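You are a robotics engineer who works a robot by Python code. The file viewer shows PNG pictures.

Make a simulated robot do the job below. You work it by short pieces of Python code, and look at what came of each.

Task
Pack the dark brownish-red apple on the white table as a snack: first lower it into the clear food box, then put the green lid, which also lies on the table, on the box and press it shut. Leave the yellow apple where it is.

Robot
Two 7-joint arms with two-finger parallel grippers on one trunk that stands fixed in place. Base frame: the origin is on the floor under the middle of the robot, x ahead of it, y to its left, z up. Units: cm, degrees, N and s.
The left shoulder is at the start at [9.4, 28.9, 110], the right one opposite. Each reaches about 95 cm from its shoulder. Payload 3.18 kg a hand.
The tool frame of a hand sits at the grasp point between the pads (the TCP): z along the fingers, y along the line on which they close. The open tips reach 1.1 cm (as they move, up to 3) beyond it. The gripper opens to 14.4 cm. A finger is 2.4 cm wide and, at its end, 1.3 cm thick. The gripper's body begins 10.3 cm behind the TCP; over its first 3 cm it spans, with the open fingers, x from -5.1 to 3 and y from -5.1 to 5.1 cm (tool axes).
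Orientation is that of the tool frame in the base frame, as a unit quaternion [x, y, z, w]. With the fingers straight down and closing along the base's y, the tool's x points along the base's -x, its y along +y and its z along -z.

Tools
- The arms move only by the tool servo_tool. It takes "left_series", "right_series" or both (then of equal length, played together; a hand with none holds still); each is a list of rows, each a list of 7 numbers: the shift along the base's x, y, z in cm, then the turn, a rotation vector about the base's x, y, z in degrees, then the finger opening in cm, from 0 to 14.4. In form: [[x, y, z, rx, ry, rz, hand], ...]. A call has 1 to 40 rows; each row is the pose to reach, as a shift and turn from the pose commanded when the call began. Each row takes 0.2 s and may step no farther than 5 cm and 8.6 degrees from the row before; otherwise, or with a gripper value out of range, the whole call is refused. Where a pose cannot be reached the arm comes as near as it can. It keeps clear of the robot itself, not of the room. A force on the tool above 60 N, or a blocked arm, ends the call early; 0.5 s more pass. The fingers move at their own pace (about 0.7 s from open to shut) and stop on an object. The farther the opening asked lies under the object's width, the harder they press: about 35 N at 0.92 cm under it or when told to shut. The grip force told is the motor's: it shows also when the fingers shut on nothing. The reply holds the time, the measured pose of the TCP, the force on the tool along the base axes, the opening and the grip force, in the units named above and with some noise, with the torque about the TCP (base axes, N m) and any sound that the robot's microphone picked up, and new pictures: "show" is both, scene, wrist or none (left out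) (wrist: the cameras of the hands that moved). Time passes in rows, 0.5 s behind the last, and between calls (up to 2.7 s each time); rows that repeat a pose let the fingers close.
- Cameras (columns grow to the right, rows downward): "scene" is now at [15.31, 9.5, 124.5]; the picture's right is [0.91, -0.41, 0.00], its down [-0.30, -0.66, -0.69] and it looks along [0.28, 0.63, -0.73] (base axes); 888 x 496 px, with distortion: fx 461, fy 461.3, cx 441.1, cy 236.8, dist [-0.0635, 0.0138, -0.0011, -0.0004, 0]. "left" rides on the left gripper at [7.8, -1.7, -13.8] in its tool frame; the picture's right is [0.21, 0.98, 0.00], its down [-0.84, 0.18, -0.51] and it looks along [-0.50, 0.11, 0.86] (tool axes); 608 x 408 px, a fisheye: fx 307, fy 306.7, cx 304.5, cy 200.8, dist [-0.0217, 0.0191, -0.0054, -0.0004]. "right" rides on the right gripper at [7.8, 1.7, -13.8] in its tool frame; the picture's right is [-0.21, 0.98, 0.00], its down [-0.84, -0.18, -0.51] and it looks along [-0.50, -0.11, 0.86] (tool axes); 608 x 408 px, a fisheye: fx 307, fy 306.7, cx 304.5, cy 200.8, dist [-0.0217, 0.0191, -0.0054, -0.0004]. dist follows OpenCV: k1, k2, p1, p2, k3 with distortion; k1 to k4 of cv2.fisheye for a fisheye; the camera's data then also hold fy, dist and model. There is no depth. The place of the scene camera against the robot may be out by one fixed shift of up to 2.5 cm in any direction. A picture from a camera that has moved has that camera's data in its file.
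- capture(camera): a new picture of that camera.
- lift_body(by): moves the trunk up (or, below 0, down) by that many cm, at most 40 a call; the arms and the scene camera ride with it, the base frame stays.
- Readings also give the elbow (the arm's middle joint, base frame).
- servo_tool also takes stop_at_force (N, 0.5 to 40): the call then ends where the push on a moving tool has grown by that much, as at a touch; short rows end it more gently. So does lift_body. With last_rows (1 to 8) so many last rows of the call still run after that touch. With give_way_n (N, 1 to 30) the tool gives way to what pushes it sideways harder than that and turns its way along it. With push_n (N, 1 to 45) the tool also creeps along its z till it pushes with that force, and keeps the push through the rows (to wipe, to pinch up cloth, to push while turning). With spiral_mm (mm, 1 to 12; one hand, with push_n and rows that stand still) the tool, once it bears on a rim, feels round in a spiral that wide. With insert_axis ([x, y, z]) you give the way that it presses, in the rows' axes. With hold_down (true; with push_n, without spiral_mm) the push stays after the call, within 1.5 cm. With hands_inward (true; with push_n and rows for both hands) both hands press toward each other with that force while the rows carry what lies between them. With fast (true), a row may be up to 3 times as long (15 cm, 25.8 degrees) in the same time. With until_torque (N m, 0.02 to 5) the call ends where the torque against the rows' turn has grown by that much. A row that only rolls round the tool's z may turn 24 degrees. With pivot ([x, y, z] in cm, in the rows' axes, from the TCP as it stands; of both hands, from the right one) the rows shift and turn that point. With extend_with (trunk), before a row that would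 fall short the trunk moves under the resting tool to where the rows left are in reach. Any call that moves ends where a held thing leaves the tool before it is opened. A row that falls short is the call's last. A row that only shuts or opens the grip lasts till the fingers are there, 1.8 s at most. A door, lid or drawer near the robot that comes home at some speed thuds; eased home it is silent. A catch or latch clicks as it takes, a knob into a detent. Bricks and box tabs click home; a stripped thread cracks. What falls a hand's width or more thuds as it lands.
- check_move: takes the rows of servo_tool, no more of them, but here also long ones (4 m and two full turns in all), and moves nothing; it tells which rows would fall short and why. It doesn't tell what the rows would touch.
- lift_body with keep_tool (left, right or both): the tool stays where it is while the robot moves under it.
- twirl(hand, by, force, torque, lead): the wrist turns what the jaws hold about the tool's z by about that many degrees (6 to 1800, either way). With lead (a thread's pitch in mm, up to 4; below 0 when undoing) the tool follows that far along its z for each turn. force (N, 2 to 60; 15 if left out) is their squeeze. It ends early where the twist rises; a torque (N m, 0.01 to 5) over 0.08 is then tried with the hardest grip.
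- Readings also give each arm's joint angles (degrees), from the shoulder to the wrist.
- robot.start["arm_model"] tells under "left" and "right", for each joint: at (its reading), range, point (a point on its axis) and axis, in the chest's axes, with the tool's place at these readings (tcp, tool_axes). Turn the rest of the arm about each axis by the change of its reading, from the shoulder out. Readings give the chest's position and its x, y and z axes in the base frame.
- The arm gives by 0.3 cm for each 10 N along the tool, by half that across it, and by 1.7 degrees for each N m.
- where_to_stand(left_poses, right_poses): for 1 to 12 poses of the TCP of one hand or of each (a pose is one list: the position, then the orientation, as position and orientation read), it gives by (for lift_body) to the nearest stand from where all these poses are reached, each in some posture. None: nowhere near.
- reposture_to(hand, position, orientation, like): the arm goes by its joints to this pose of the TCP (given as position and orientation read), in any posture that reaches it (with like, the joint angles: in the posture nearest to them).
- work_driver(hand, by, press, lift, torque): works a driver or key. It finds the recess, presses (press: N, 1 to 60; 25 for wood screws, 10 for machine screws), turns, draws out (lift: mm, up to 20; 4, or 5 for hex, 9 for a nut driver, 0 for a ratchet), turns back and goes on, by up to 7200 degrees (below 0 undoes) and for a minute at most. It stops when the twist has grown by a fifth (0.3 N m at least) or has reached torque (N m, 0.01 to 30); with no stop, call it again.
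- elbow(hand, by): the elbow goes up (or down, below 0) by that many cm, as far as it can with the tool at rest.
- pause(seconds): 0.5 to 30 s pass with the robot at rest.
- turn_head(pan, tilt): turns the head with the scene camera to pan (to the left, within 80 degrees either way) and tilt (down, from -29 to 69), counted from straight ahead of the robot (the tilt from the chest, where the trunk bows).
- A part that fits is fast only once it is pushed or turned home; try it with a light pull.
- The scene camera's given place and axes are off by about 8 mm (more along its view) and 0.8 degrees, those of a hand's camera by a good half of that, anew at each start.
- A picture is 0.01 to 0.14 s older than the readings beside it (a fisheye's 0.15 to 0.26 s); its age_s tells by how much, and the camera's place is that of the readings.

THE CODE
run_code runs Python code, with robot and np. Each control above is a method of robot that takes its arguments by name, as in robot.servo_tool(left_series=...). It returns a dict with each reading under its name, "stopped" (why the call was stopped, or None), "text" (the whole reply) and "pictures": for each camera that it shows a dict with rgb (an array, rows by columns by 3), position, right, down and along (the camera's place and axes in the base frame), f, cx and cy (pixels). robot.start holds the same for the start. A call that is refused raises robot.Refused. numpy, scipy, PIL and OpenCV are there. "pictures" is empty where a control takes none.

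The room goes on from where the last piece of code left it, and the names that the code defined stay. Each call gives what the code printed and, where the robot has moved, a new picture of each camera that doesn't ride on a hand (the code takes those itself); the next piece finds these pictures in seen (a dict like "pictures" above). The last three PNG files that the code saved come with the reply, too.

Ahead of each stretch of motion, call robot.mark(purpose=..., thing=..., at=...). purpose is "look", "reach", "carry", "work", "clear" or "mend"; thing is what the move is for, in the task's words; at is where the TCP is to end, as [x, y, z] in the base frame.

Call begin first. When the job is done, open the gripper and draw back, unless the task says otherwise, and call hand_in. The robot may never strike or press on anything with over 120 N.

Request:
begin()

```text
The code runs in /workdir/runs/start0.
clock: 0.0
left_position: [37.71, 47.11, 106.18]
left_orientation: [0.0, 1.0, 0.001, 0.002]
left_wrist_force: [-0.5, -0.6, 0.1]
left_ft_torque: [-0.01, 0.01, -0.05]
left_opening: 14.4
left_finger_force: 0.1
left_joint angles: [29.7, 132.1, -5.9, 121.3, 162.0, -98.3, 49.3]
left_elbow: [5.08, 56.12, 133.68]
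right_position: [49.5, 3.07, 100.16]
right_orientation: [0.002, 1.0, 0.002, 0.0]
right_wrist_force: [-0.9, -0.2, 0.5]
right_ft_torque: [0.0, 0.0, 0.0]
right_opening: 14.35
right_finger_force: 0.0
right_joint angles: [122.2, 6.8, -88.8, 91.4, -107.5, 113.7, -131.9]
right_elbow: [43.88, -30.24, 122.7]
trunk travel left (down, up): [-18.3, 18.6]
chest position: [7.51, -0.12, 110.39]
chest axes: [[0.9769, -0.0004, -0.2135], [0.0004, 1.0, 0.0], [0.2135, -0.0001, 0.9769]]
head pan, tilt: [65.7, 46.6]
at 0 s; pictures: scene
```

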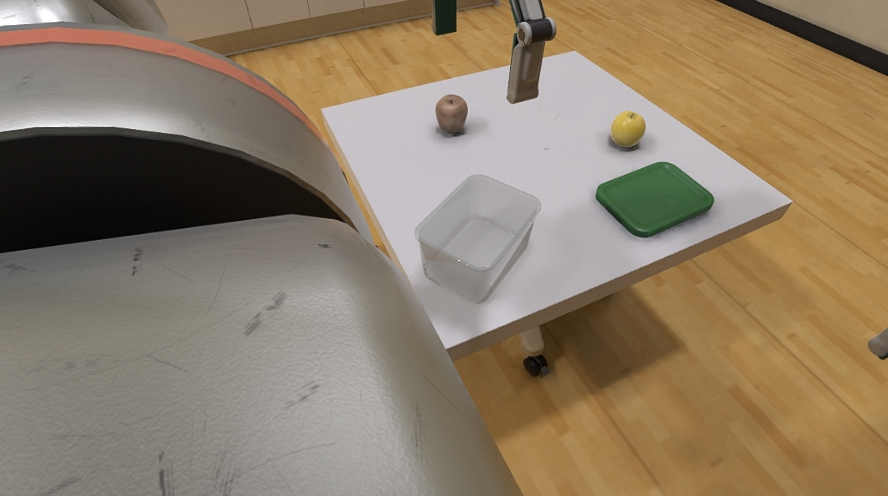

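```python
from PIL import Image
import cv2, json
print(robot.start.keys())
print({k:v for k,v in robot.start.items() if k not in('pictures','text')})
P={}
for c in ['scene','left','right']:
    r=robot.capture(camera=c)
    p=r['pictures'][c]; P[c]=p
    print(c,{k:v for k,v in p.items() if k!='rgb'})
    Image.fromarray(p['rgb']).resize((p['rgb'].shape[1]*2,p['rgb'].shape[0]*2),Image.LANCZOS).save(c+'0.png')
```

```text
dict_keys(['stopped', 'text', 'clock', 'left_position', 'left_orientation', 'left_wrist_force', 'left_ft_torque', 'left_opening', 'left_finger_force', 'left_joint angles', 'left_elbow', 'right_position', 'right_orientation', 'right_wrist_force', 'right_ft_torque', 'right_opening', 'right_finger_force', 'right_joint angles', 'right_elbow', 'trunk travel left (down, up)', 'chest position', 'chest axes', 'head pan, tilt', 'pictures', 'arm_model'])
{'stopped': None, 'clock': 0.0, 'left_position': [37.71, 47.11, 106.18], 'left_orientation': [0.0, 1.0, 0.001, 0.002], 'left_wrist_force': [-0.5, -0.6, 0.1], 'left_ft_torque': [-0.01, 0.01, -0.05], 'left_opening': 14.4, 'left_finger_force': 0.1, 'left_joint angles': [29.7, 132.1, -5.9, 121.3, 162.0, -98.3, 49.3], 'left_elbow': [5.08, 56.12, 133.68], 'right_position': [49.5, 3.07, 100.16], 'right_orientation': [0.002, 1.0, 0.002, 0.0], 'right_wrist_force': [-0.9, -0.2, 0.5], 'right_ft_torque': [0.0, 0.0, 0.0], 'right_opening': 14.35, 'right_finger_force': 0.0, 'right_joint angles': [122.2, 6.8, -88.8, 91.4, -107.5, 113.7, -131.9], 'right_elbow': [43.88, -30.24, 122.7], 'trunk travel left (down, up)': [-18.3, 18.6], 'chest position': [7.51, -0.12, 110.39], 'chest axes': [[0.9769, -0.0004, -0.2135], [0.0004, 1.0, 0.0], [0.2135, -0.0001, 0.9769]], 'head pan, tilt': [65.7, 46.6], 'arm_model': {'left': {'at': [29.7, 132.08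, -5.92, 121.34, 162.02, -98.26, 49.34], 'range': [[-66.0, 170.0], [-23.0, 147.0], [-147.0, 147.0], [2.0, 144.0], [-164.0, 164.0], [-164.0, 164.0], [-172.0, 172.0]], 'point': [[2.0, 21.56, 0.0], [2.0, 28.86, 0.0], [-1.62, 36.96, 6.36], [-7.26, 56.09, 22.52], [3.46, 54.67, 25.43], [25.0, 47.2, 26.83], [26.18, 47.2, 21.46]], 'axis': [[0.0, -1.0, 0.0], [0.8687, 0.0, 0.4954], [0.332, -0.7422, -0.5822], [0.2761, 0.6666, -0.6924], [-0.943, 0.327, -0.0613], [-0.7487, -0.5646, 0.3474], [-0.2146, -0.0004, 0.9767]], 'slides': [False, False, False, False, False, False, False], 'tcp': [30.39, 47.21, 2.32], 'tool_axes': [[-0.9767, -0.0002, -0.2146], [-0.0003, 1.0, 0.0003], [0.2146, 0.0004, -0.9767]]}, 'right': {'at': [122.21, 6.83, -88.8, 91.38, -107.54, 113.65, -131.94], 'range': [[-66.0, 170.0], [-23.0, 147.0], [-147.0, 147.0], [2.0, 144.0], [-164.0, 164.0], [-164.0, 164.0], [-172.0, 172.0]], 'point': [[2.0, -21.56, 0.0], [2.0, -28.86, 0.0], [11.18, -30.16, 5.78], [32.86, -30.09, 19.52], [36.24, -19.68, 21.91], [37.82, 3.06, 23.47], [38.99, 3.07, 18.1]], 'axis': [[0.0, -1.0, 0.0], [0.533, 0.0, -0.8461], [0.8401, -0.119, 0.5292], [-0.535, -0.0208, 0.8446], [0.0692, 0.9953, 0.0683], [-0.5211, 0.5817, -0.6246], [0.2129, 0.0014, -0.9771]], 'slides': [False, False, False, False, False, False, False], 'tcp': [43.16, 3.09, -1.05], 'tool_axes': [[-0.9771, 0.0034, -0.2129], [0.003, 1.0, 0.0021], [0.2129, 0.0014, -0.9771]]}}}
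scene {'position': array([ 15.31,   9.5 , 124.5 ]), 'right': array([ 0.9114, -0.4115,  0.    ]), 'down': array([-0.2991, -0.6624, -0.6868]), 'along': array([ 0.2827,  0.626 , -0.7268]), 'f': 461.0, 'cx': 441.1, 'cy': 236.8, 'fy': 461.3, 'dist': array([-0.0635,  0.0138, -0.0011, -0.0004,  0.    ]), 'model': 'radial', 'age_s': 0.025}
left {'position': array([ 29.72,  45.27, 119.93]), 'right': array([-0.2106,  0.9776,  0.0014]), 'down': array([0.8409, 0.1804, 0.5102]), 'along': array([ 0.4985,  0.1087, -0.86  ]), 'f': 307.0, 'cx': 304.5, 'cy': 200.8, 'fy': 306.7, 'dist': array([-0.0217,  0.0191, -0.0054, -0.0004]), 'model': 'fisheye', 'age_s': 0.228}
right {'position': array([ 41.63,   4.86, 113.97]), 'right': array([2.114e-01, 9.774e-01, 3.000e-04]), 'down': array([ 0.8425, -0.1823,  0.5071]), 'along': array([ 0.4956, -0.107 , -0.862 ]), 'f': 307.0, 'cx': 304.5, 'cy': 200.8, 'fy': 306.7, 'dist': array([-0.0217,  0.0191, -0.0054, -0.0004]), 'model': 'fisheye', 'age_s': 0.225}
at 0 s; pictures: scene0.png, left0.png, right0.png
```

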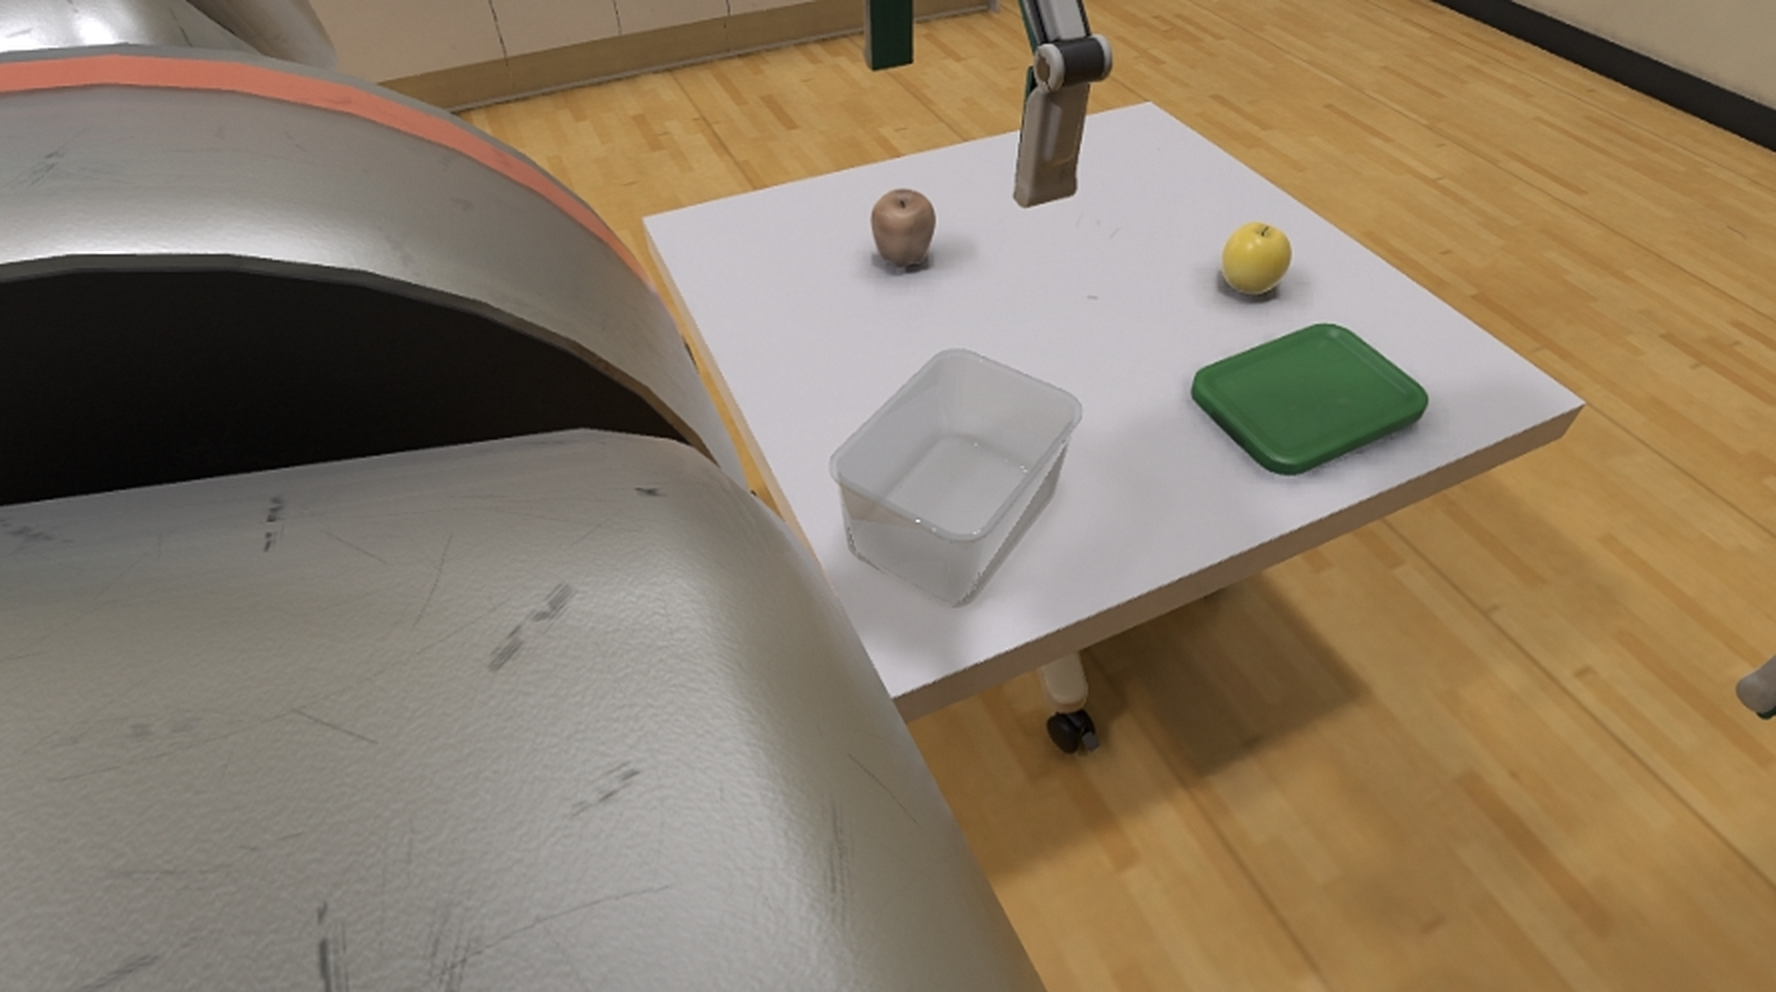

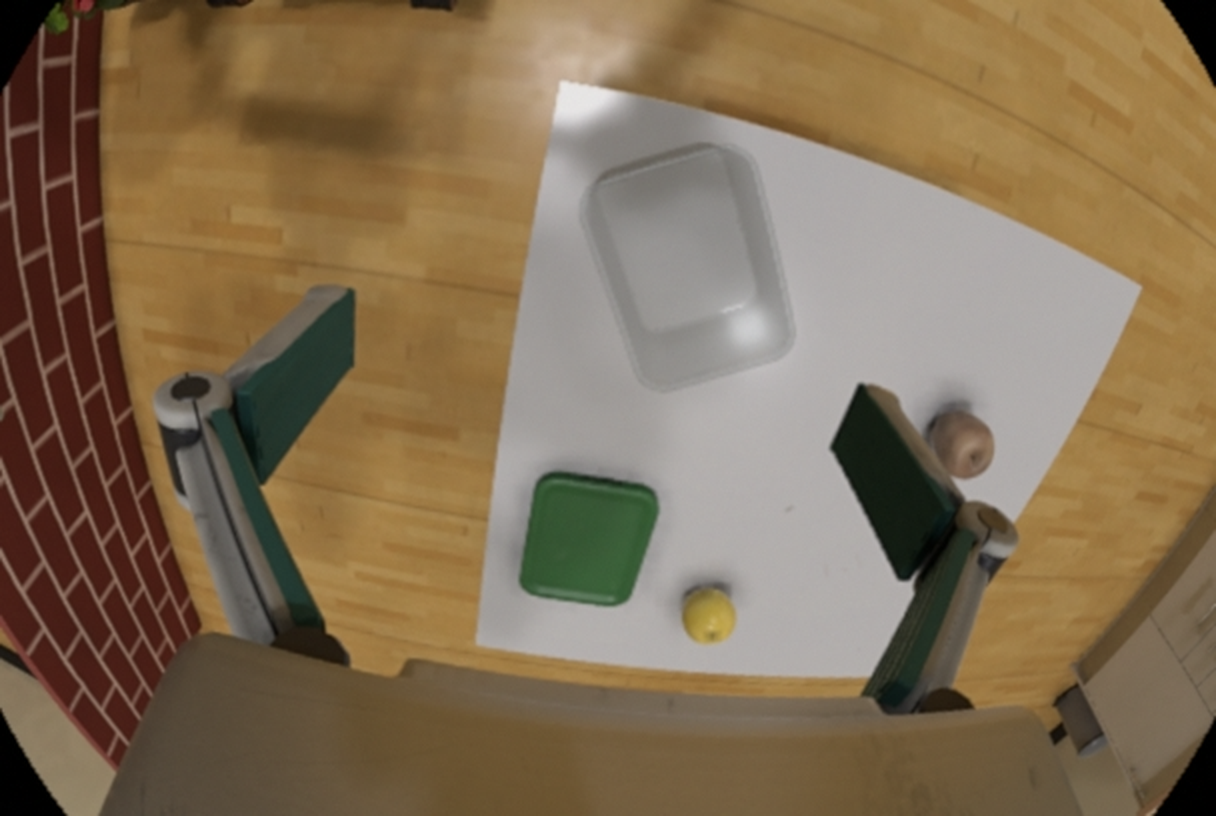

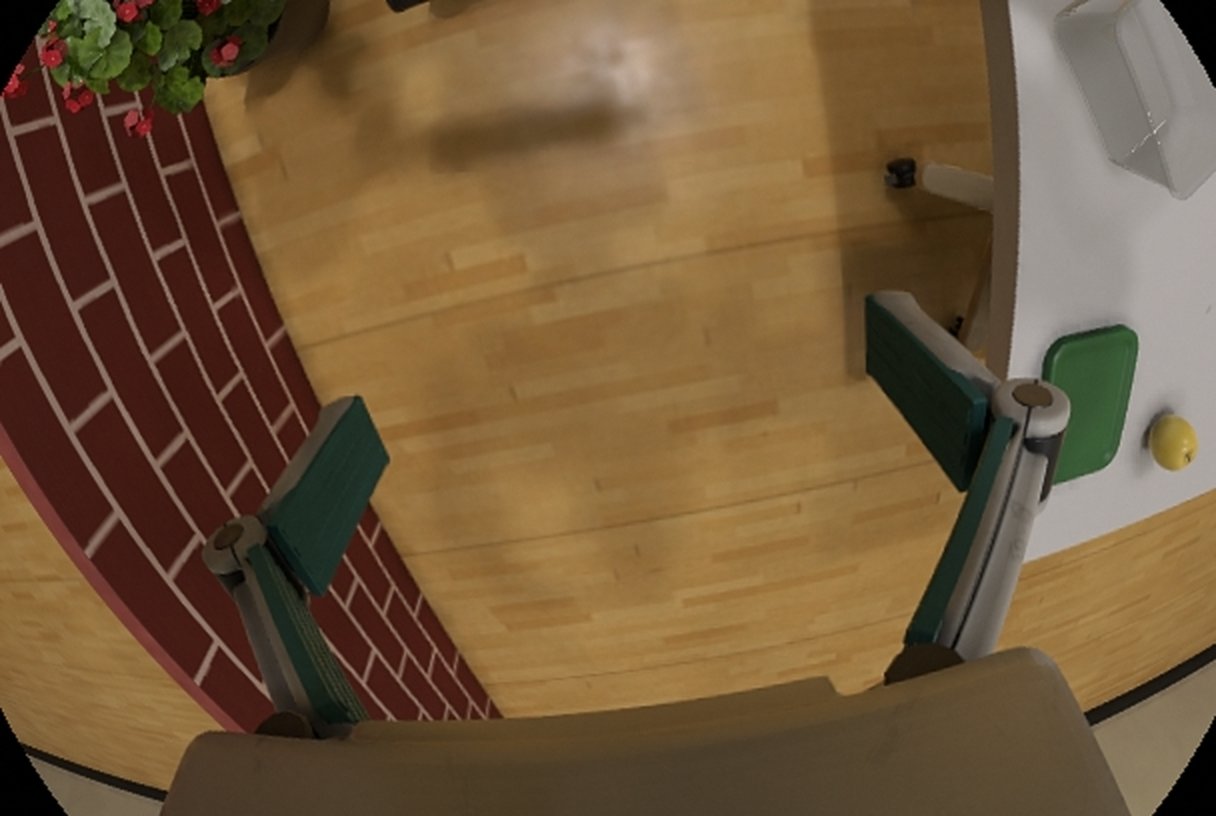

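```python
from scipy.spatial.transform import Rotation as Rot
from scipy.optimize import least_squares
np.set_printoptions(precision=2,suppress=True)
def KD(p): return np.array([[p['f'],0,p['cx']],[0,p['fy'],p['cy']],[0,0,1.]]),np.array(p['dist'],float)
def RC(p): return np.array([p['right'],p['down'],p['along']],float)
def ray(p,uv):
    K,D=KD(p); a=np.array(uv,float).reshape(-1,1,2)
    n=(cv2.fisheye.undistortPoints(a,K,D) if p['model']=='fisheye' else cv2.undistortPoints(a,K,D)).reshape(-1,2)
    d=np.c_[n,np.ones(len(n))]@RC(p); d/=np.linalg.norm(d,axis=1)[:,None]
    return d[0] if np.ndim(uv)==1 else d
def proj(p,X):
    K,D=KD(p); Xc=(np.atleast_2d(np.array(X,float))-p['position'])@RC(p).T
    if p['model']=='fisheye': u=cv2.fisheye.projectPoints(Xc.reshape(-1,1,3),np.zeros(3),np.zeros(3),K,D)[0]
    else: u=cv2.projectPoints(Xc.reshape(-1,1,3),np.zeros(3),np.zeros(3),K,D)[0]
    return u.reshape(-1,2)
def onz(p,uv,z):
    d=ray(p,uv); o=np.array(p['position'])
    return o+d*((z-o[2])/d[...,2])[...,None] if d.ndim>1 else o+d*(z-o[2])/d[2]
def tri(obs):
    A=np.zeros((3,3));b=np.zeros(3)
    for p,uv in obs:
        d=ray(p,uv);M=np.eye(3)-np.outer(d,d);A+=M;b+=M@p['position']
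    X=np.linalg.solve(A,b)
    return X,[round(float(np.linalg.norm(np.cross(X-p['position'],ray(p,uv)))),2) for p,uv in obs]
S,L,R=P['scene'],P['left'],P['right']
h=lambda u,v:((u+.5)/2-.5,(v+.5)/2-.5)
print('tab c1',tri([(S,h(643,217)),(L,h(1141,287))]))
print('tab c2',tri([(S,h(1584,404)),(L,h(476,644))]))
print('apple',tri([(S,h(903,226)),(L,h(962,443))]))
print('applestem',tri([(S,h(903,205)),(L,h(973,455))]))
print('yellow',tri([(S,h(1256,258)),(L,h(709,615))]),tri([(S,h(1256,258)),(L,h(709,615)),(R,h(1173,442))]))
def crop(p,x0,y0,x1,y1,s,name,pts=None,gam=None):
    im=p['rgb'][y0:y1,x0:x1]
    if gam: 
        lo,hi=gam; im=(np.clip((im.astype(float)-lo)/(hi-lo),0,1)*255).astype(np.uint8)
    im=cv2.resize(im,None,fx=s,fy=s,interpolation=cv2.INTER_CUBIC)
    if pts is not None:
        for u,v in pts: cv2.circle(im,(int(round((u-x0+.5)*s-.5)),int(round((v-y0+.5)*s-.5))),1,(255,0,0),-1)
    Image.fromarray(im).save(name)
crop(S,400,80,740,320,4,'a.png')
crop(L,240,50,520,340,4,'b.png')
```

```text
tab c1 (array([ 30.95, 121.34,  59.51]), [0.11, 0.11])
tab c2 (array([108.35,  41.49,  63.7 ]), [0.29, 0.29])
apple (array([57.05, 95.07, 66.26]), [0.45, 0.45])
applestem (array([56.98, 95.17, 68.96]), [0.38, 0.38])
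yellow (array([89.57, 71.96, 67.3 ]), [0.28, 0.28]) (array([90.42, 72.39, 66.92]), [0.53, 0.17, 0.5])
at 0 s; pictures: a.png, b.png
```

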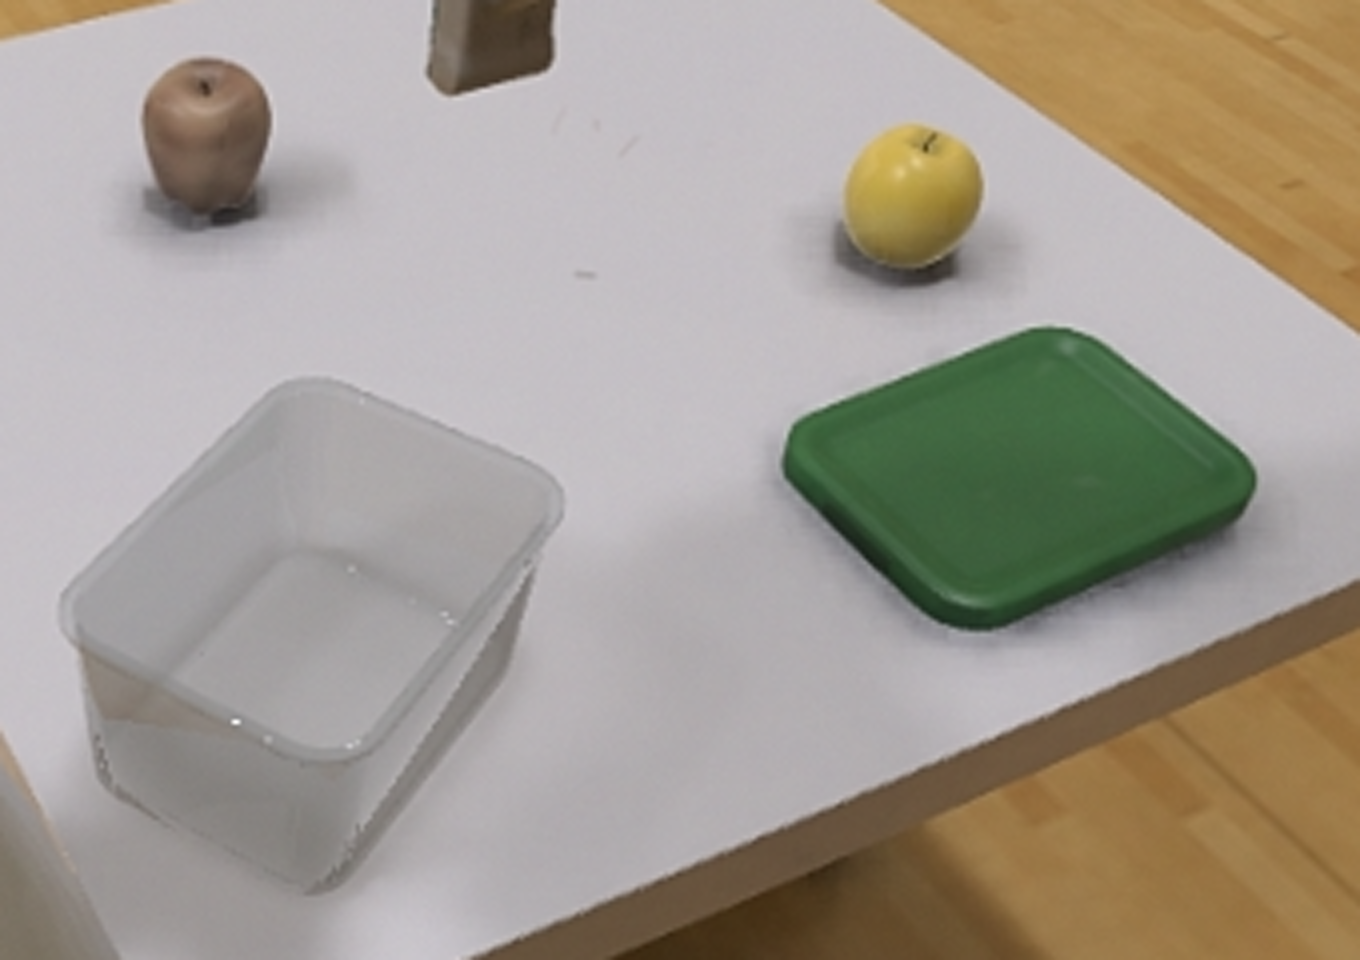

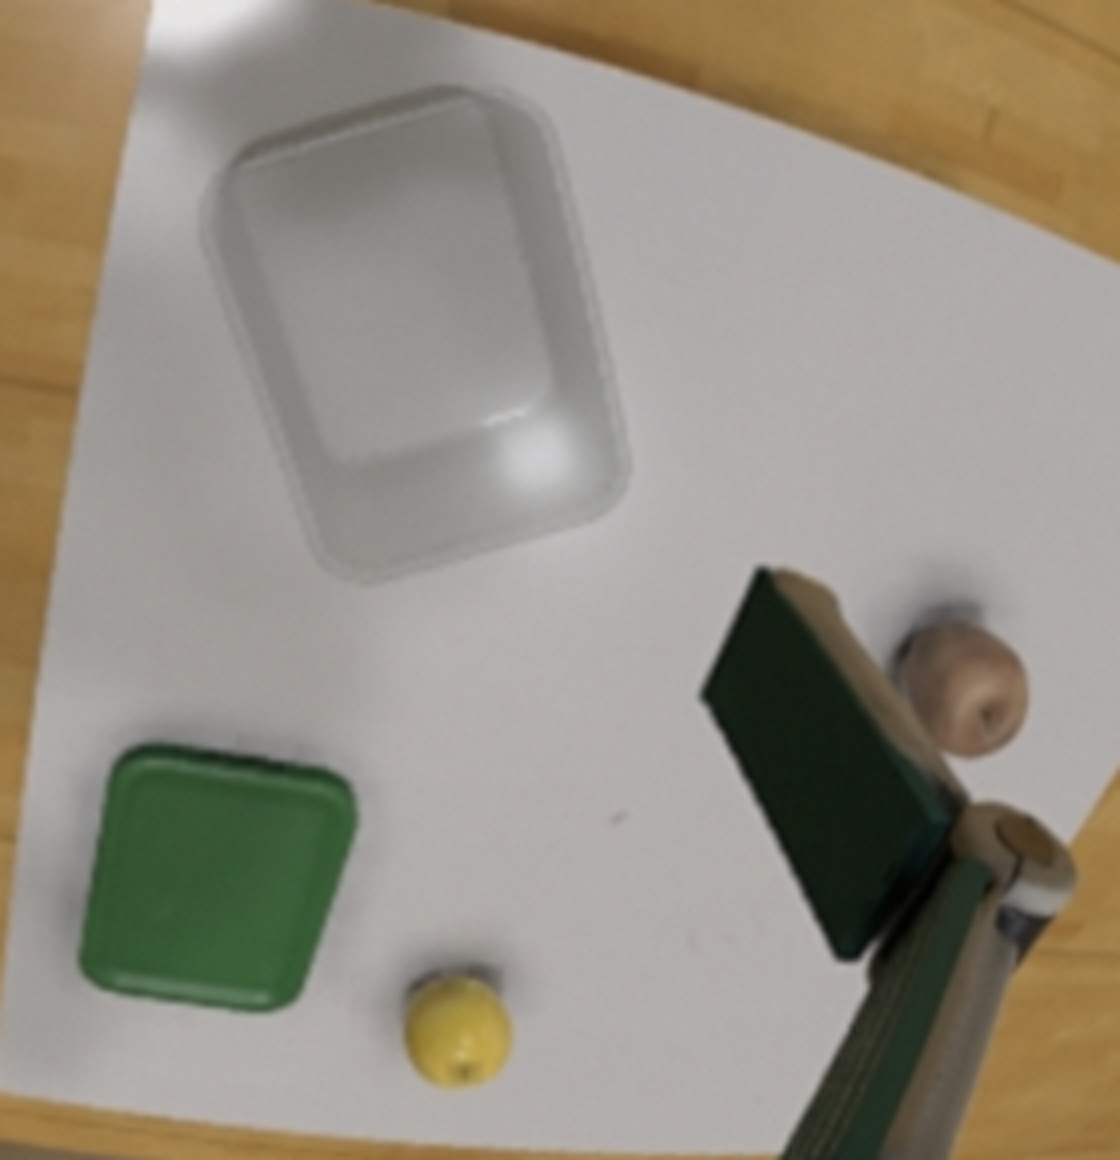

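```python
ca=lambda u,v:(400+(u+.5)/4-.5,80+(v+.5)/4-.5)
cb=lambda u,v:(240+(u+.5)/4-.5,50+(v+.5)/4-.5)
print('speck',tri([(S,ca(585,274)),(L,cb(618,818)),(R,h(1209,309))]),tri([(S,ca(585,274)),(L,cb(618,818))]),tri([(L,cb(618,818)),(R,h(1209,309))]))
box=[((62,605),(527,103)),((310,378),(622,500)),((562,490),(350,578)),((345,762),(203,197))]
for a,b in box: print('box',tri([(S,ca(*a)),(L,cb(*b))]))
lid=[((787,440),(345,780)),((1055,328),(288,1003)),((1253,475),(86,978)),((975,612),(125,755))]
for a,b in lid: print('lid',tri([(S,ca(*a)),(L,cb(*b))]))
for z in [62,64,66,68]:
    print(z,[onz(S,ca(*a),z)[:2] for a,b in lid],[onz(L,cb(*b),z)[:2] for a,b in lid])
crop(R,480,0,608,300,4,'a.png')
```

```text
speck (array([72.87, 77.9 , 63.27]), [0.75, 0.28, 0.61]) (array([72.53, 77.71, 63.22]), [0.48, 0.48]) (array([72.88, 77.45, 63.91]), [0.24, 0.24])
box (array([32.63, 56.68, 72.82]), [0.43, 0.43])
box (array([48.36, 66.05, 72.1 ]), [0.38, 0.38])
box (array([54.72, 55.06, 72.17]), [0.44, 0.44])
box (array([39.19, 45.4 , 72.57]), [0.48, 0.48])
lid (array([71.43, 59.35, 65.54]), [0.11, 0.11])
lid (array([89.76, 60.31, 66.32]), [0.35, 0.35])
lid (array([89.66, 46.98, 66.93]), [0.31, 0.31])
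lid (array([73.  , 46.9 , 64.53]), [0.18, 0.18])
62 [array([74.65, 62.32]), array([94.69, 63.9 ]), array([95.47, 50.07]), array([75.18, 48.45])] [array([74.29, 60.25]), array([95.17, 61.54]), array([95.74, 47.09]), array([75.2 , 46.93])]
64 [array([72.75, 60.63]), array([92.15, 62.16]), array([92.91, 48.78]), array([73.27, 47.2 ])] [array([72.75, 59.74]), array([92.91, 60.98]), array([93.46, 47.03]), array([73.63, 46.88])]
66 [array([70.85, 58.94]), array([89.61, 60.42]), array([90.34, 47.48]), array([71.35, 45.95])] [array([71.21, 59.22]), array([90.65, 60.41]), array([91.19, 46.97]), array([72.06, 46.82])]
68 [array([68.95, 57.25]), array([87.07, 58.68]), array([87.78, 46.18]), array([69.43, 44.71])] [array([69.67, 58.7 ]), array([88.39, 59.85]), array([88.91, 46.91]), array([70.49, 46.76])]
at 0 s; pictures: a.png
```

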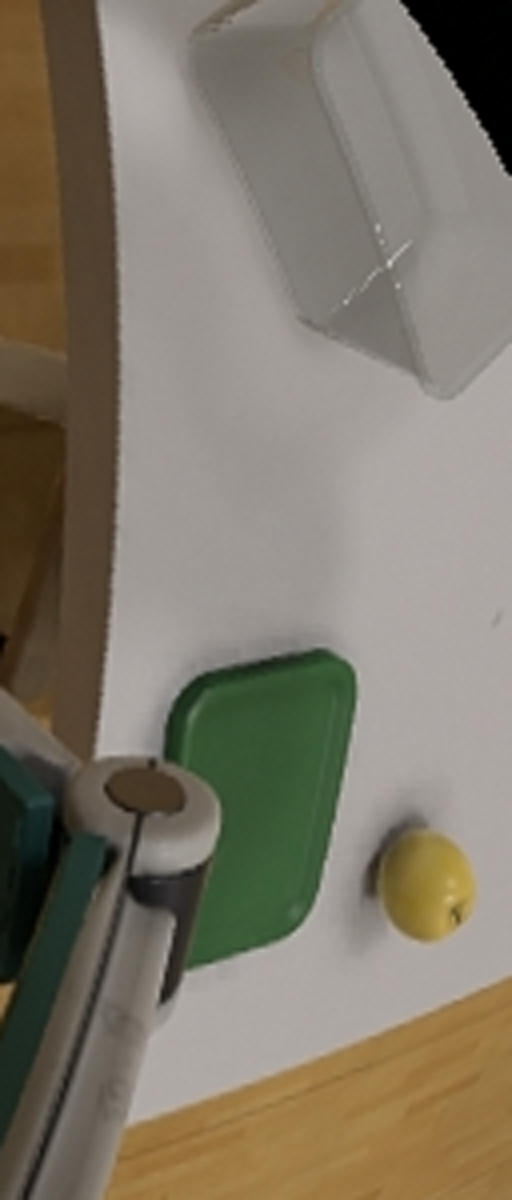

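```python
def avgcap(c,n=6):
    ps=[robot.capture(camera=c)['pictures'][c] for i in range(n)]
    p=dict(ps[-1]); p['rgb']=np.mean([q['rgb'].astype(float) for q in ps],0).round().astype(np.uint8)
    for k in ['position','right','down','along']: p[k]=np.mean([q[k] for q in ps],0)
    return p
S,L,R=avgcap('scene'),avgcap('left'),avgcap('right')
def ortho(p,z,x0,x1,y0,y1,s=20,gam=None):
    xs=np.arange(x0,x1,1/s);ys=np.arange(y1,y0,-1/s)
    X,Y=np.meshgrid(xs,ys)
    u=proj(p,np.c_[X.ravel(),Y.ravel(),np.full(X.size,z)]).astype(np.float32)
    src=p['rgb']
    if gam: src=(np.clip((src.astype(float)-gam[0])/(gam[1]-gam[0]),0,1)*255).astype(np.uint8)
    im=cv2.remap(src,u[:,0].reshape(X.shape),u[:,1].reshape(X.shape),cv2.INTER_CUBIC)
    for x in range(int(np.ceil(x0/5))*5,int(x1),5):
        for y in range(int(np.ceil(y0/5))*5,int(y1),5):
            c=(int((x-x0)*s),int((y1-y)*s)); cv2.drawMarker(im,c,(255,0,0),cv2.MARKER_CROSS,6)
            if x%10==0 and y%10==0: cv2.putText(im,f'{x},{y}',(c[0]+3,c[1]-3),0,0.35,(255,0,0))
    return im
Image.fromarray(np.vstack([ortho(S,65,25,110,35,80,14),ortho(L,65,25,110,35,80,14)])).save('a.png')
Image.fromarray(np.hstack([ortho(S,72.4,27,60,40,72,22,(110,220)),ortho(L,72.4,27,60,40,72,22,(110,220))])).save('b.png')
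crop(S,585,150,725,250,9,'c.png',gam=(0,190))
```

```text
at 0 s; pictures: a.png, b.png, c.png
```

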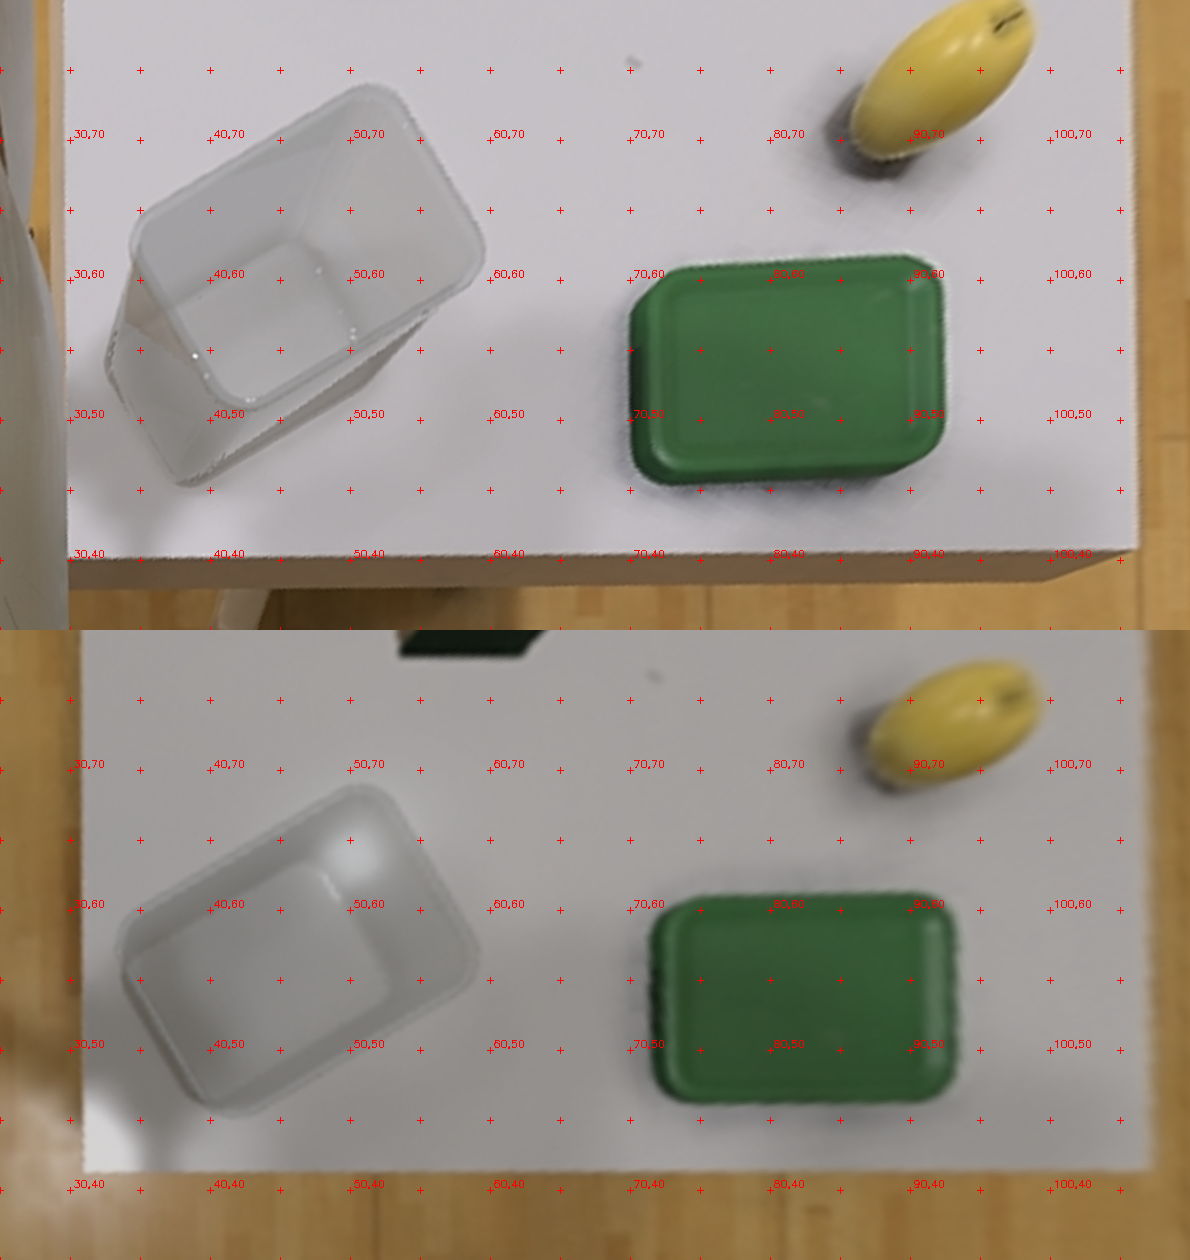

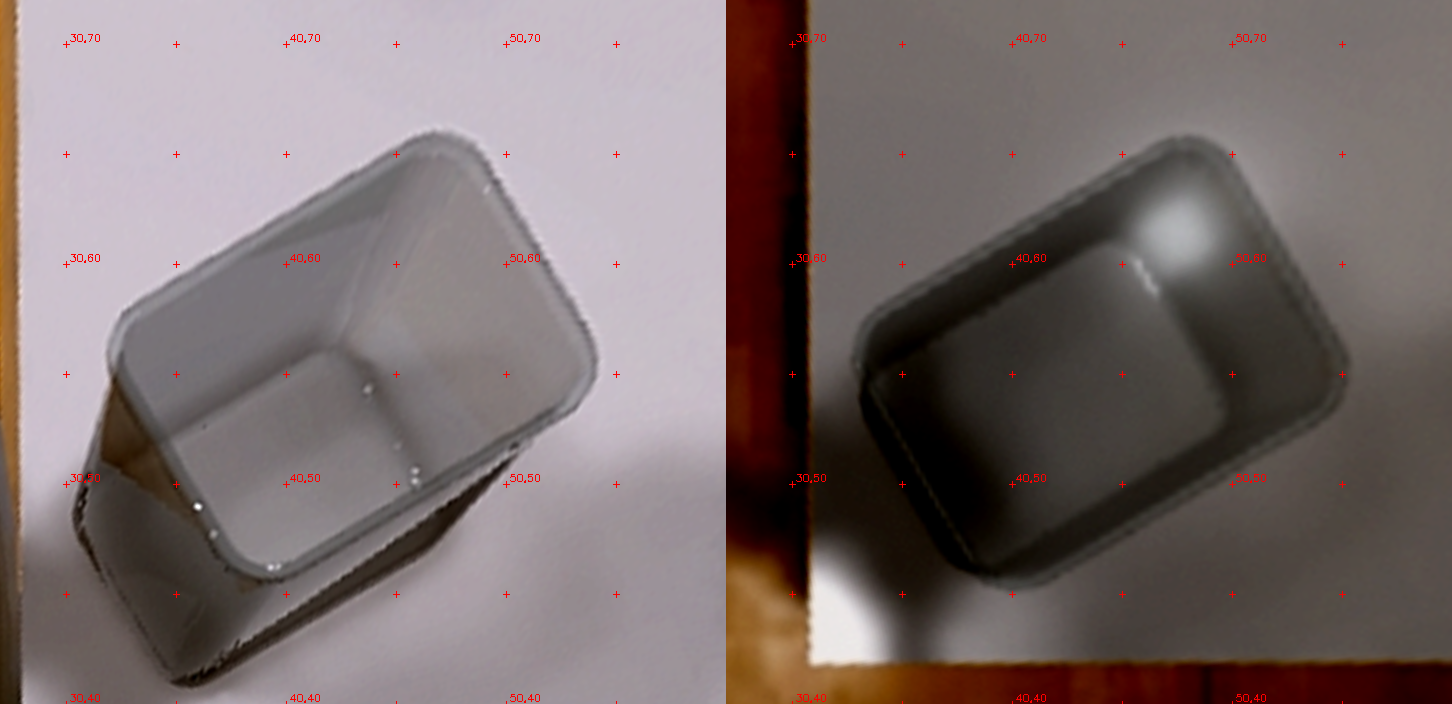

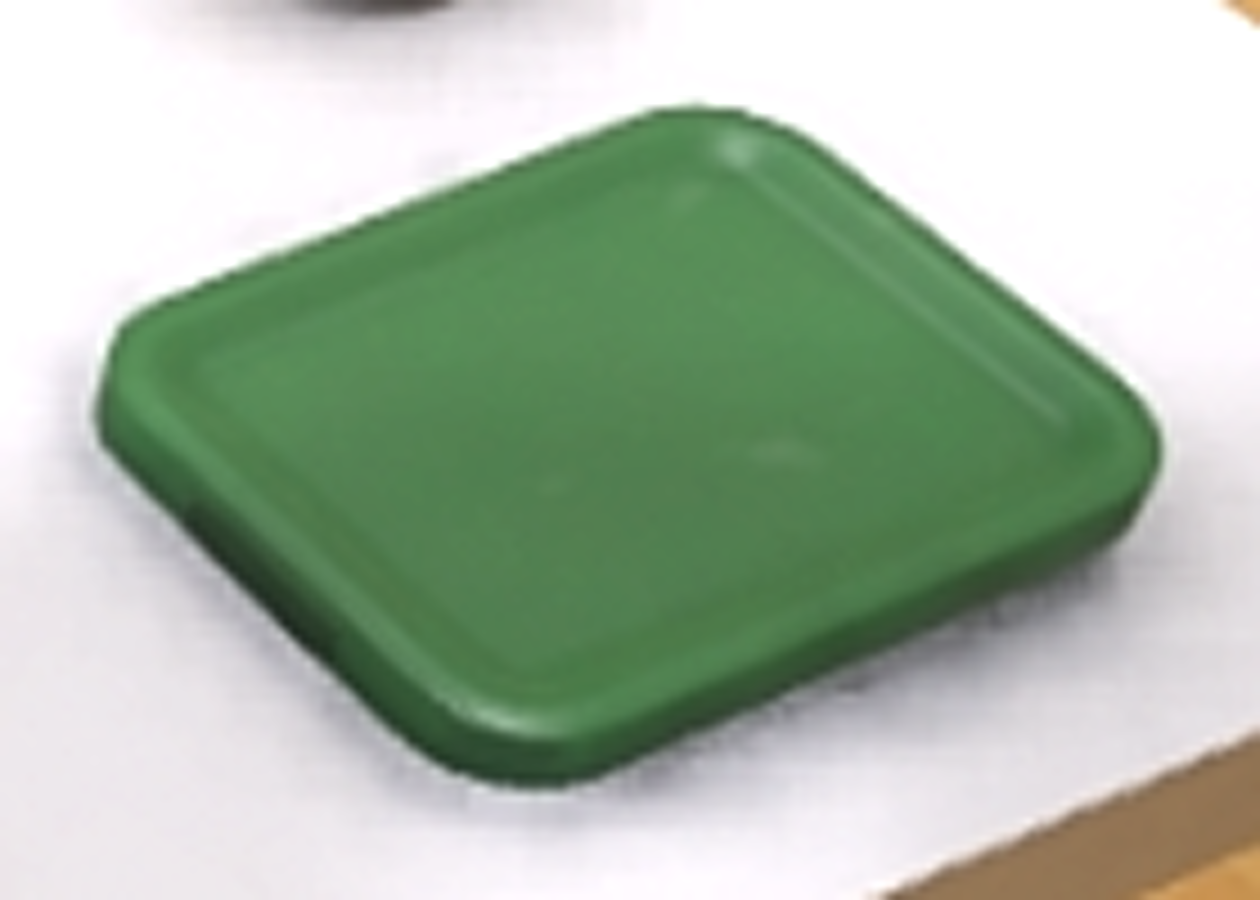

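```python
R0=Rot.from_quat([0,1,0,0])
def ori(yaw,tilt=0,tdir=0):
    # yaw about base z; then fingers leaned by tilt toward direction tdir
    ax=np.array([np.sin(np.radians(tdir)),-np.cos(np.radians(tdir)),0])
    return Rot.from_rotvec(ax*np.radians(tilt))*Rot.from_euler('z',yaw,degrees=True)*R0
def pose(p,r): return list(map(float,p))+list(map(float,r.as_quat()))
for name,p in [('apple',[57,95,67]),('box',[43.5,55.5,68]),('lid',[81.5,53.5,65])]:
    for yaw in [-60,0,30]:
        r=robot.where_to_stand(left_poses=[pose(p,ori(yaw))])
        print(name,yaw,r['text'])
print(robot.where_to_stand(left_poses=[pose([57,95,67],ori(0)),pose([43.5,55.5,68],ori(-60)),pose([43.5,55.5,85],ori(-60)),pose([81.5,53.5,65],ori(0)),pose([43.5,55.5,78],ori(30))])['text'])
for p in [[81,45,65],[71,53,65],[60,45,65],[47,48,74],[34,50,74]]:
  for t in [0,30,50]:
    print(p,t,robot.where_to_stand(right_poses=[pose(p,ori(60,t,55))])['text'])
```

```text
apple -60 by: None
apple 0 by: None
apple 30 by: None
box -60 by: 0.0
box 0 by: 0.0
box 30 by: 0.0
lid -60 by: None
lid 0 by: None
lid 30 by: None
by: None
[81, 45, 65] 0 by: None
[81, 45, 65] 30 by: None
[81, 45, 65] 50 by: None
[71, 53, 65] 0 by: None
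[71, 53, 65] 30 by: None
[71, 53, 65] 50 by: None
[60, 45, 65] 0 by: None
[60, 45, 65] 30 by: None
[60, 45, 65] 50 by: None
[47, 48, 74] 0 by: None
[47, 48, 74] 30 by: None
[47, 48, 74] 50 by: None
[34, 50, 74] 0 by: None
[34, 50, 74] 30 by: None
[34, 50, 74] 50 by: None
at 0 s; pictures: scene
```

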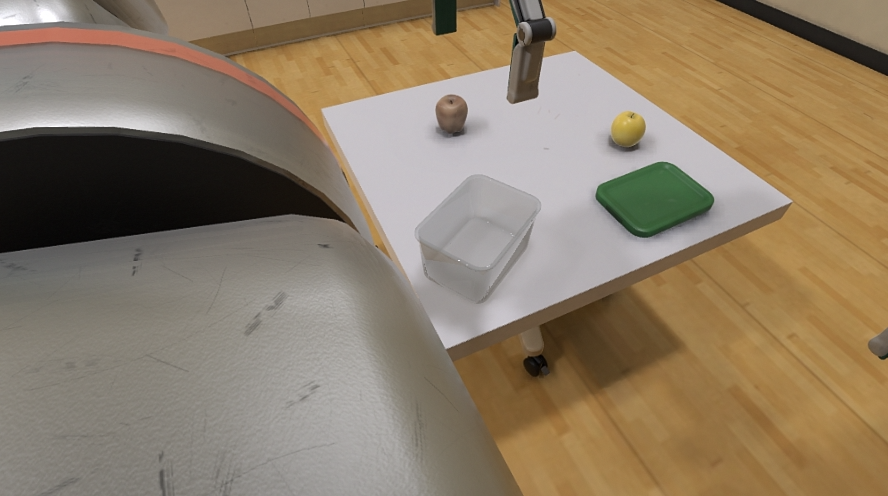

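```python
for name,p,yaw,td in [('apple',[57,95,67],54,54),('apple',[57,95,67],-36,54),('lid',[81.5,53.5,65],0,0),('lid',[81.5,53.5,65],19,19),('lid',[76,53.5,65],0,0),('lid',[73,53.5,65],0,0),('lid',[73,53.5,65],-90,0)]:
    print(name,p,yaw,td,[(t,robot.where_to_stand(left_poses=[pose(p,ori(yaw,t,td))])['by']) for t in [0,10,15,20,25,30,35,40,50,60]])
for p in [[55,42,65],[47,48,74],[38,46,74]]:
    print(p,[(t,robot.where_to_stand(right_poses=[pose(p,ori(62,t,62))])['by']) for t in [60,70,80,90]])
```

```text
apple [57, 95, 67] 54 54 [(0, None), (10, None), (15, None), (20, None), (25, None), (30, -10.0), (35, -10.0), (40, -10.0), (50, -10.0), (60, -10.0)]
apple [57, 95, 67] -36 54 [(0, None), (10, None), (15, None), (20, None), (25, None), (30, -10.0), (35, -10.0), (40, -10.0), (50, -10.0), (60, -10.0)]
lid [81.5, 53.5, 65] 0 0 [(0, None), (10, -10.0), (15, -10.0), (20, -10.0), (25, -10.0), (30, -10.0), (35, -10.0), (40, -10.0), (50, -10.0), (60, -10.0)]
lid [81.5, 53.5, 65] 19 19 [(0, None), (10, -10.0), (15, -10.0), (20, -10.0), (25, -10.0), (30, -10.0), (35, -10.0), (40, -10.0), (50, -10.0), (60, -10.0)]
lid [76, 53.5, 65] 0 0 [(0, -10.0), (10, -10.0), (15, -10.0), (20, -10.0), (25, -10.0), (30, -10.0), (35, -10.0), (40, -10.0), (50, -10.0), (60, -10.0)]
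lid [73, 53.5, 65] 0 0 [(0, -10.0), (10, -10.0), (15, -10.0), (20, -10.0), (25, -10.0), (30, -10.0), (35, -10.0), (40, -10.0), (50, -10.0), (60, -10.0)]
lid [73, 53.5, 65] -90 0 [(0, -10.0), (10, -10.0), (15, -10.0), (20, -10.0), (25, -10.0), (30, -10.0), (35, -10.0), (40, -10.0), (50, -10.0), (60, -10.0)]
[55, 42, 65] [(60, None), (70, None), (80, None), (90, None)]
[47, 48, 74] [(60, None), (70, None), (80, None), (90, None)]
[38, 46, 74] [(60, None), (70, None), (80, None), (90, None)]
at 0 s; pictures: scene
```

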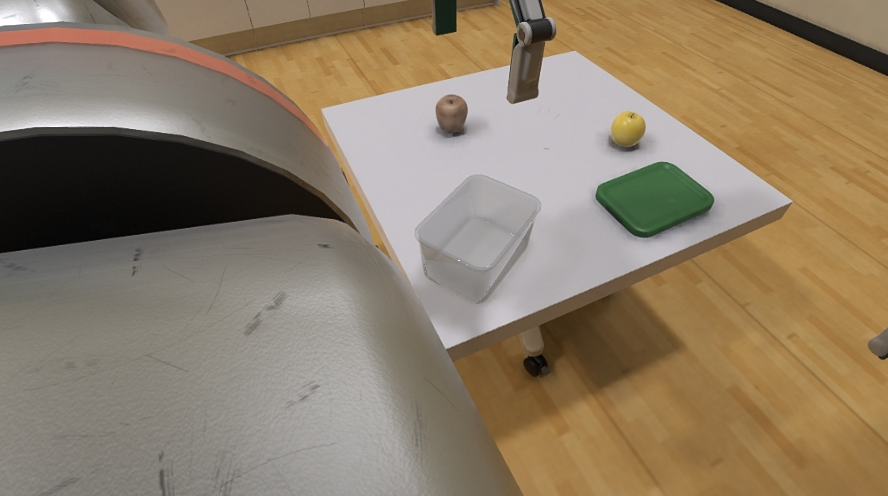

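```python
print(onz(R,h(500,718),0),onz(R,h(300,345),0),onz(R,h(205,100),0))
print(onz(L,h(200,630),0),onz(L,h(103,200),0))
print(tri([(L,h(83,5)),(R,h(138,122))]))
```

```text
[229.45 -76.58   0.  ] [ 77.95 -73.94  -0.  ] [ 18.75 -75.55   0.  ]
[236.92 -76.99   0.  ] [ 68.31 -75.81   0.  ]
(array([  13.75, -108.06,  -17.64]), [3.39, 3.39])
at 0 s; pictures: none, as the robot has not moved
```

```python
robot.mark(purpose="reach",thing="dark brownish-red apple",at=[57,95,67])
r=robot.lift_body(by=-17.5)
print(r['text'])
S1,L1,R1=avgcap('scene'),avgcap('left'),avgcap('right')
def save(p,name,s=2): Image.fromarray(p['rgb']).resize((p['rgb'].shape[1]*s,p['rgb'].shape[0]*s),Image.LANCZOS).save(name)
save(S1,'a.png');save(L1,'b.png');save(R1,'c.png')
```

```text
clock: 2.9
left_position: [40.65, 47.27, 78.09]
left_orientation: [0.001, 0.977, 0.003, -0.213]
left_wrist_force: [-0.2, -0.4, 0.2]
left_ft_torque: [0.01, 0.01, -0.02]
left_opening: 14.4
left_finger_force: 0.1
left_joint angles: [51.3, 132.2, -11.1, 126.2, 164.0, -102.1, 51.4]
left_elbow: [22.49, 56.36, 115.67]
right_position: [49.46, 2.94, 82.76]
right_orientation: [0.003, 1.0, 0.002, 0.0]
right_wrist_force: [0.2, -0.4, 0.3]
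right_ft_torque: [0.01, 0.03, -0.03]
right_opening: 14.35
right_finger_force: 0.0
right_joint angles: [162.9, 7.5, -85.0, 108.0, -100.1, 109.3, -113.3]
right_elbow: [53.37, -30.52, 106.27]
trunk travel left (down, up): [-0.8, 36.1]
chest position: [18.88, 0.09, 92.82]
chest axes: [[0.6579, 0.0, -0.7531], [0.0, 1.0, 0.0], [0.7531, 0.0, 0.6579]]
head pan, tilt: [65.7, 46.6]
the left hand was carried 3.1 cm aside
at 3 s; pictures: scene, a.png, b.png, c.png
```

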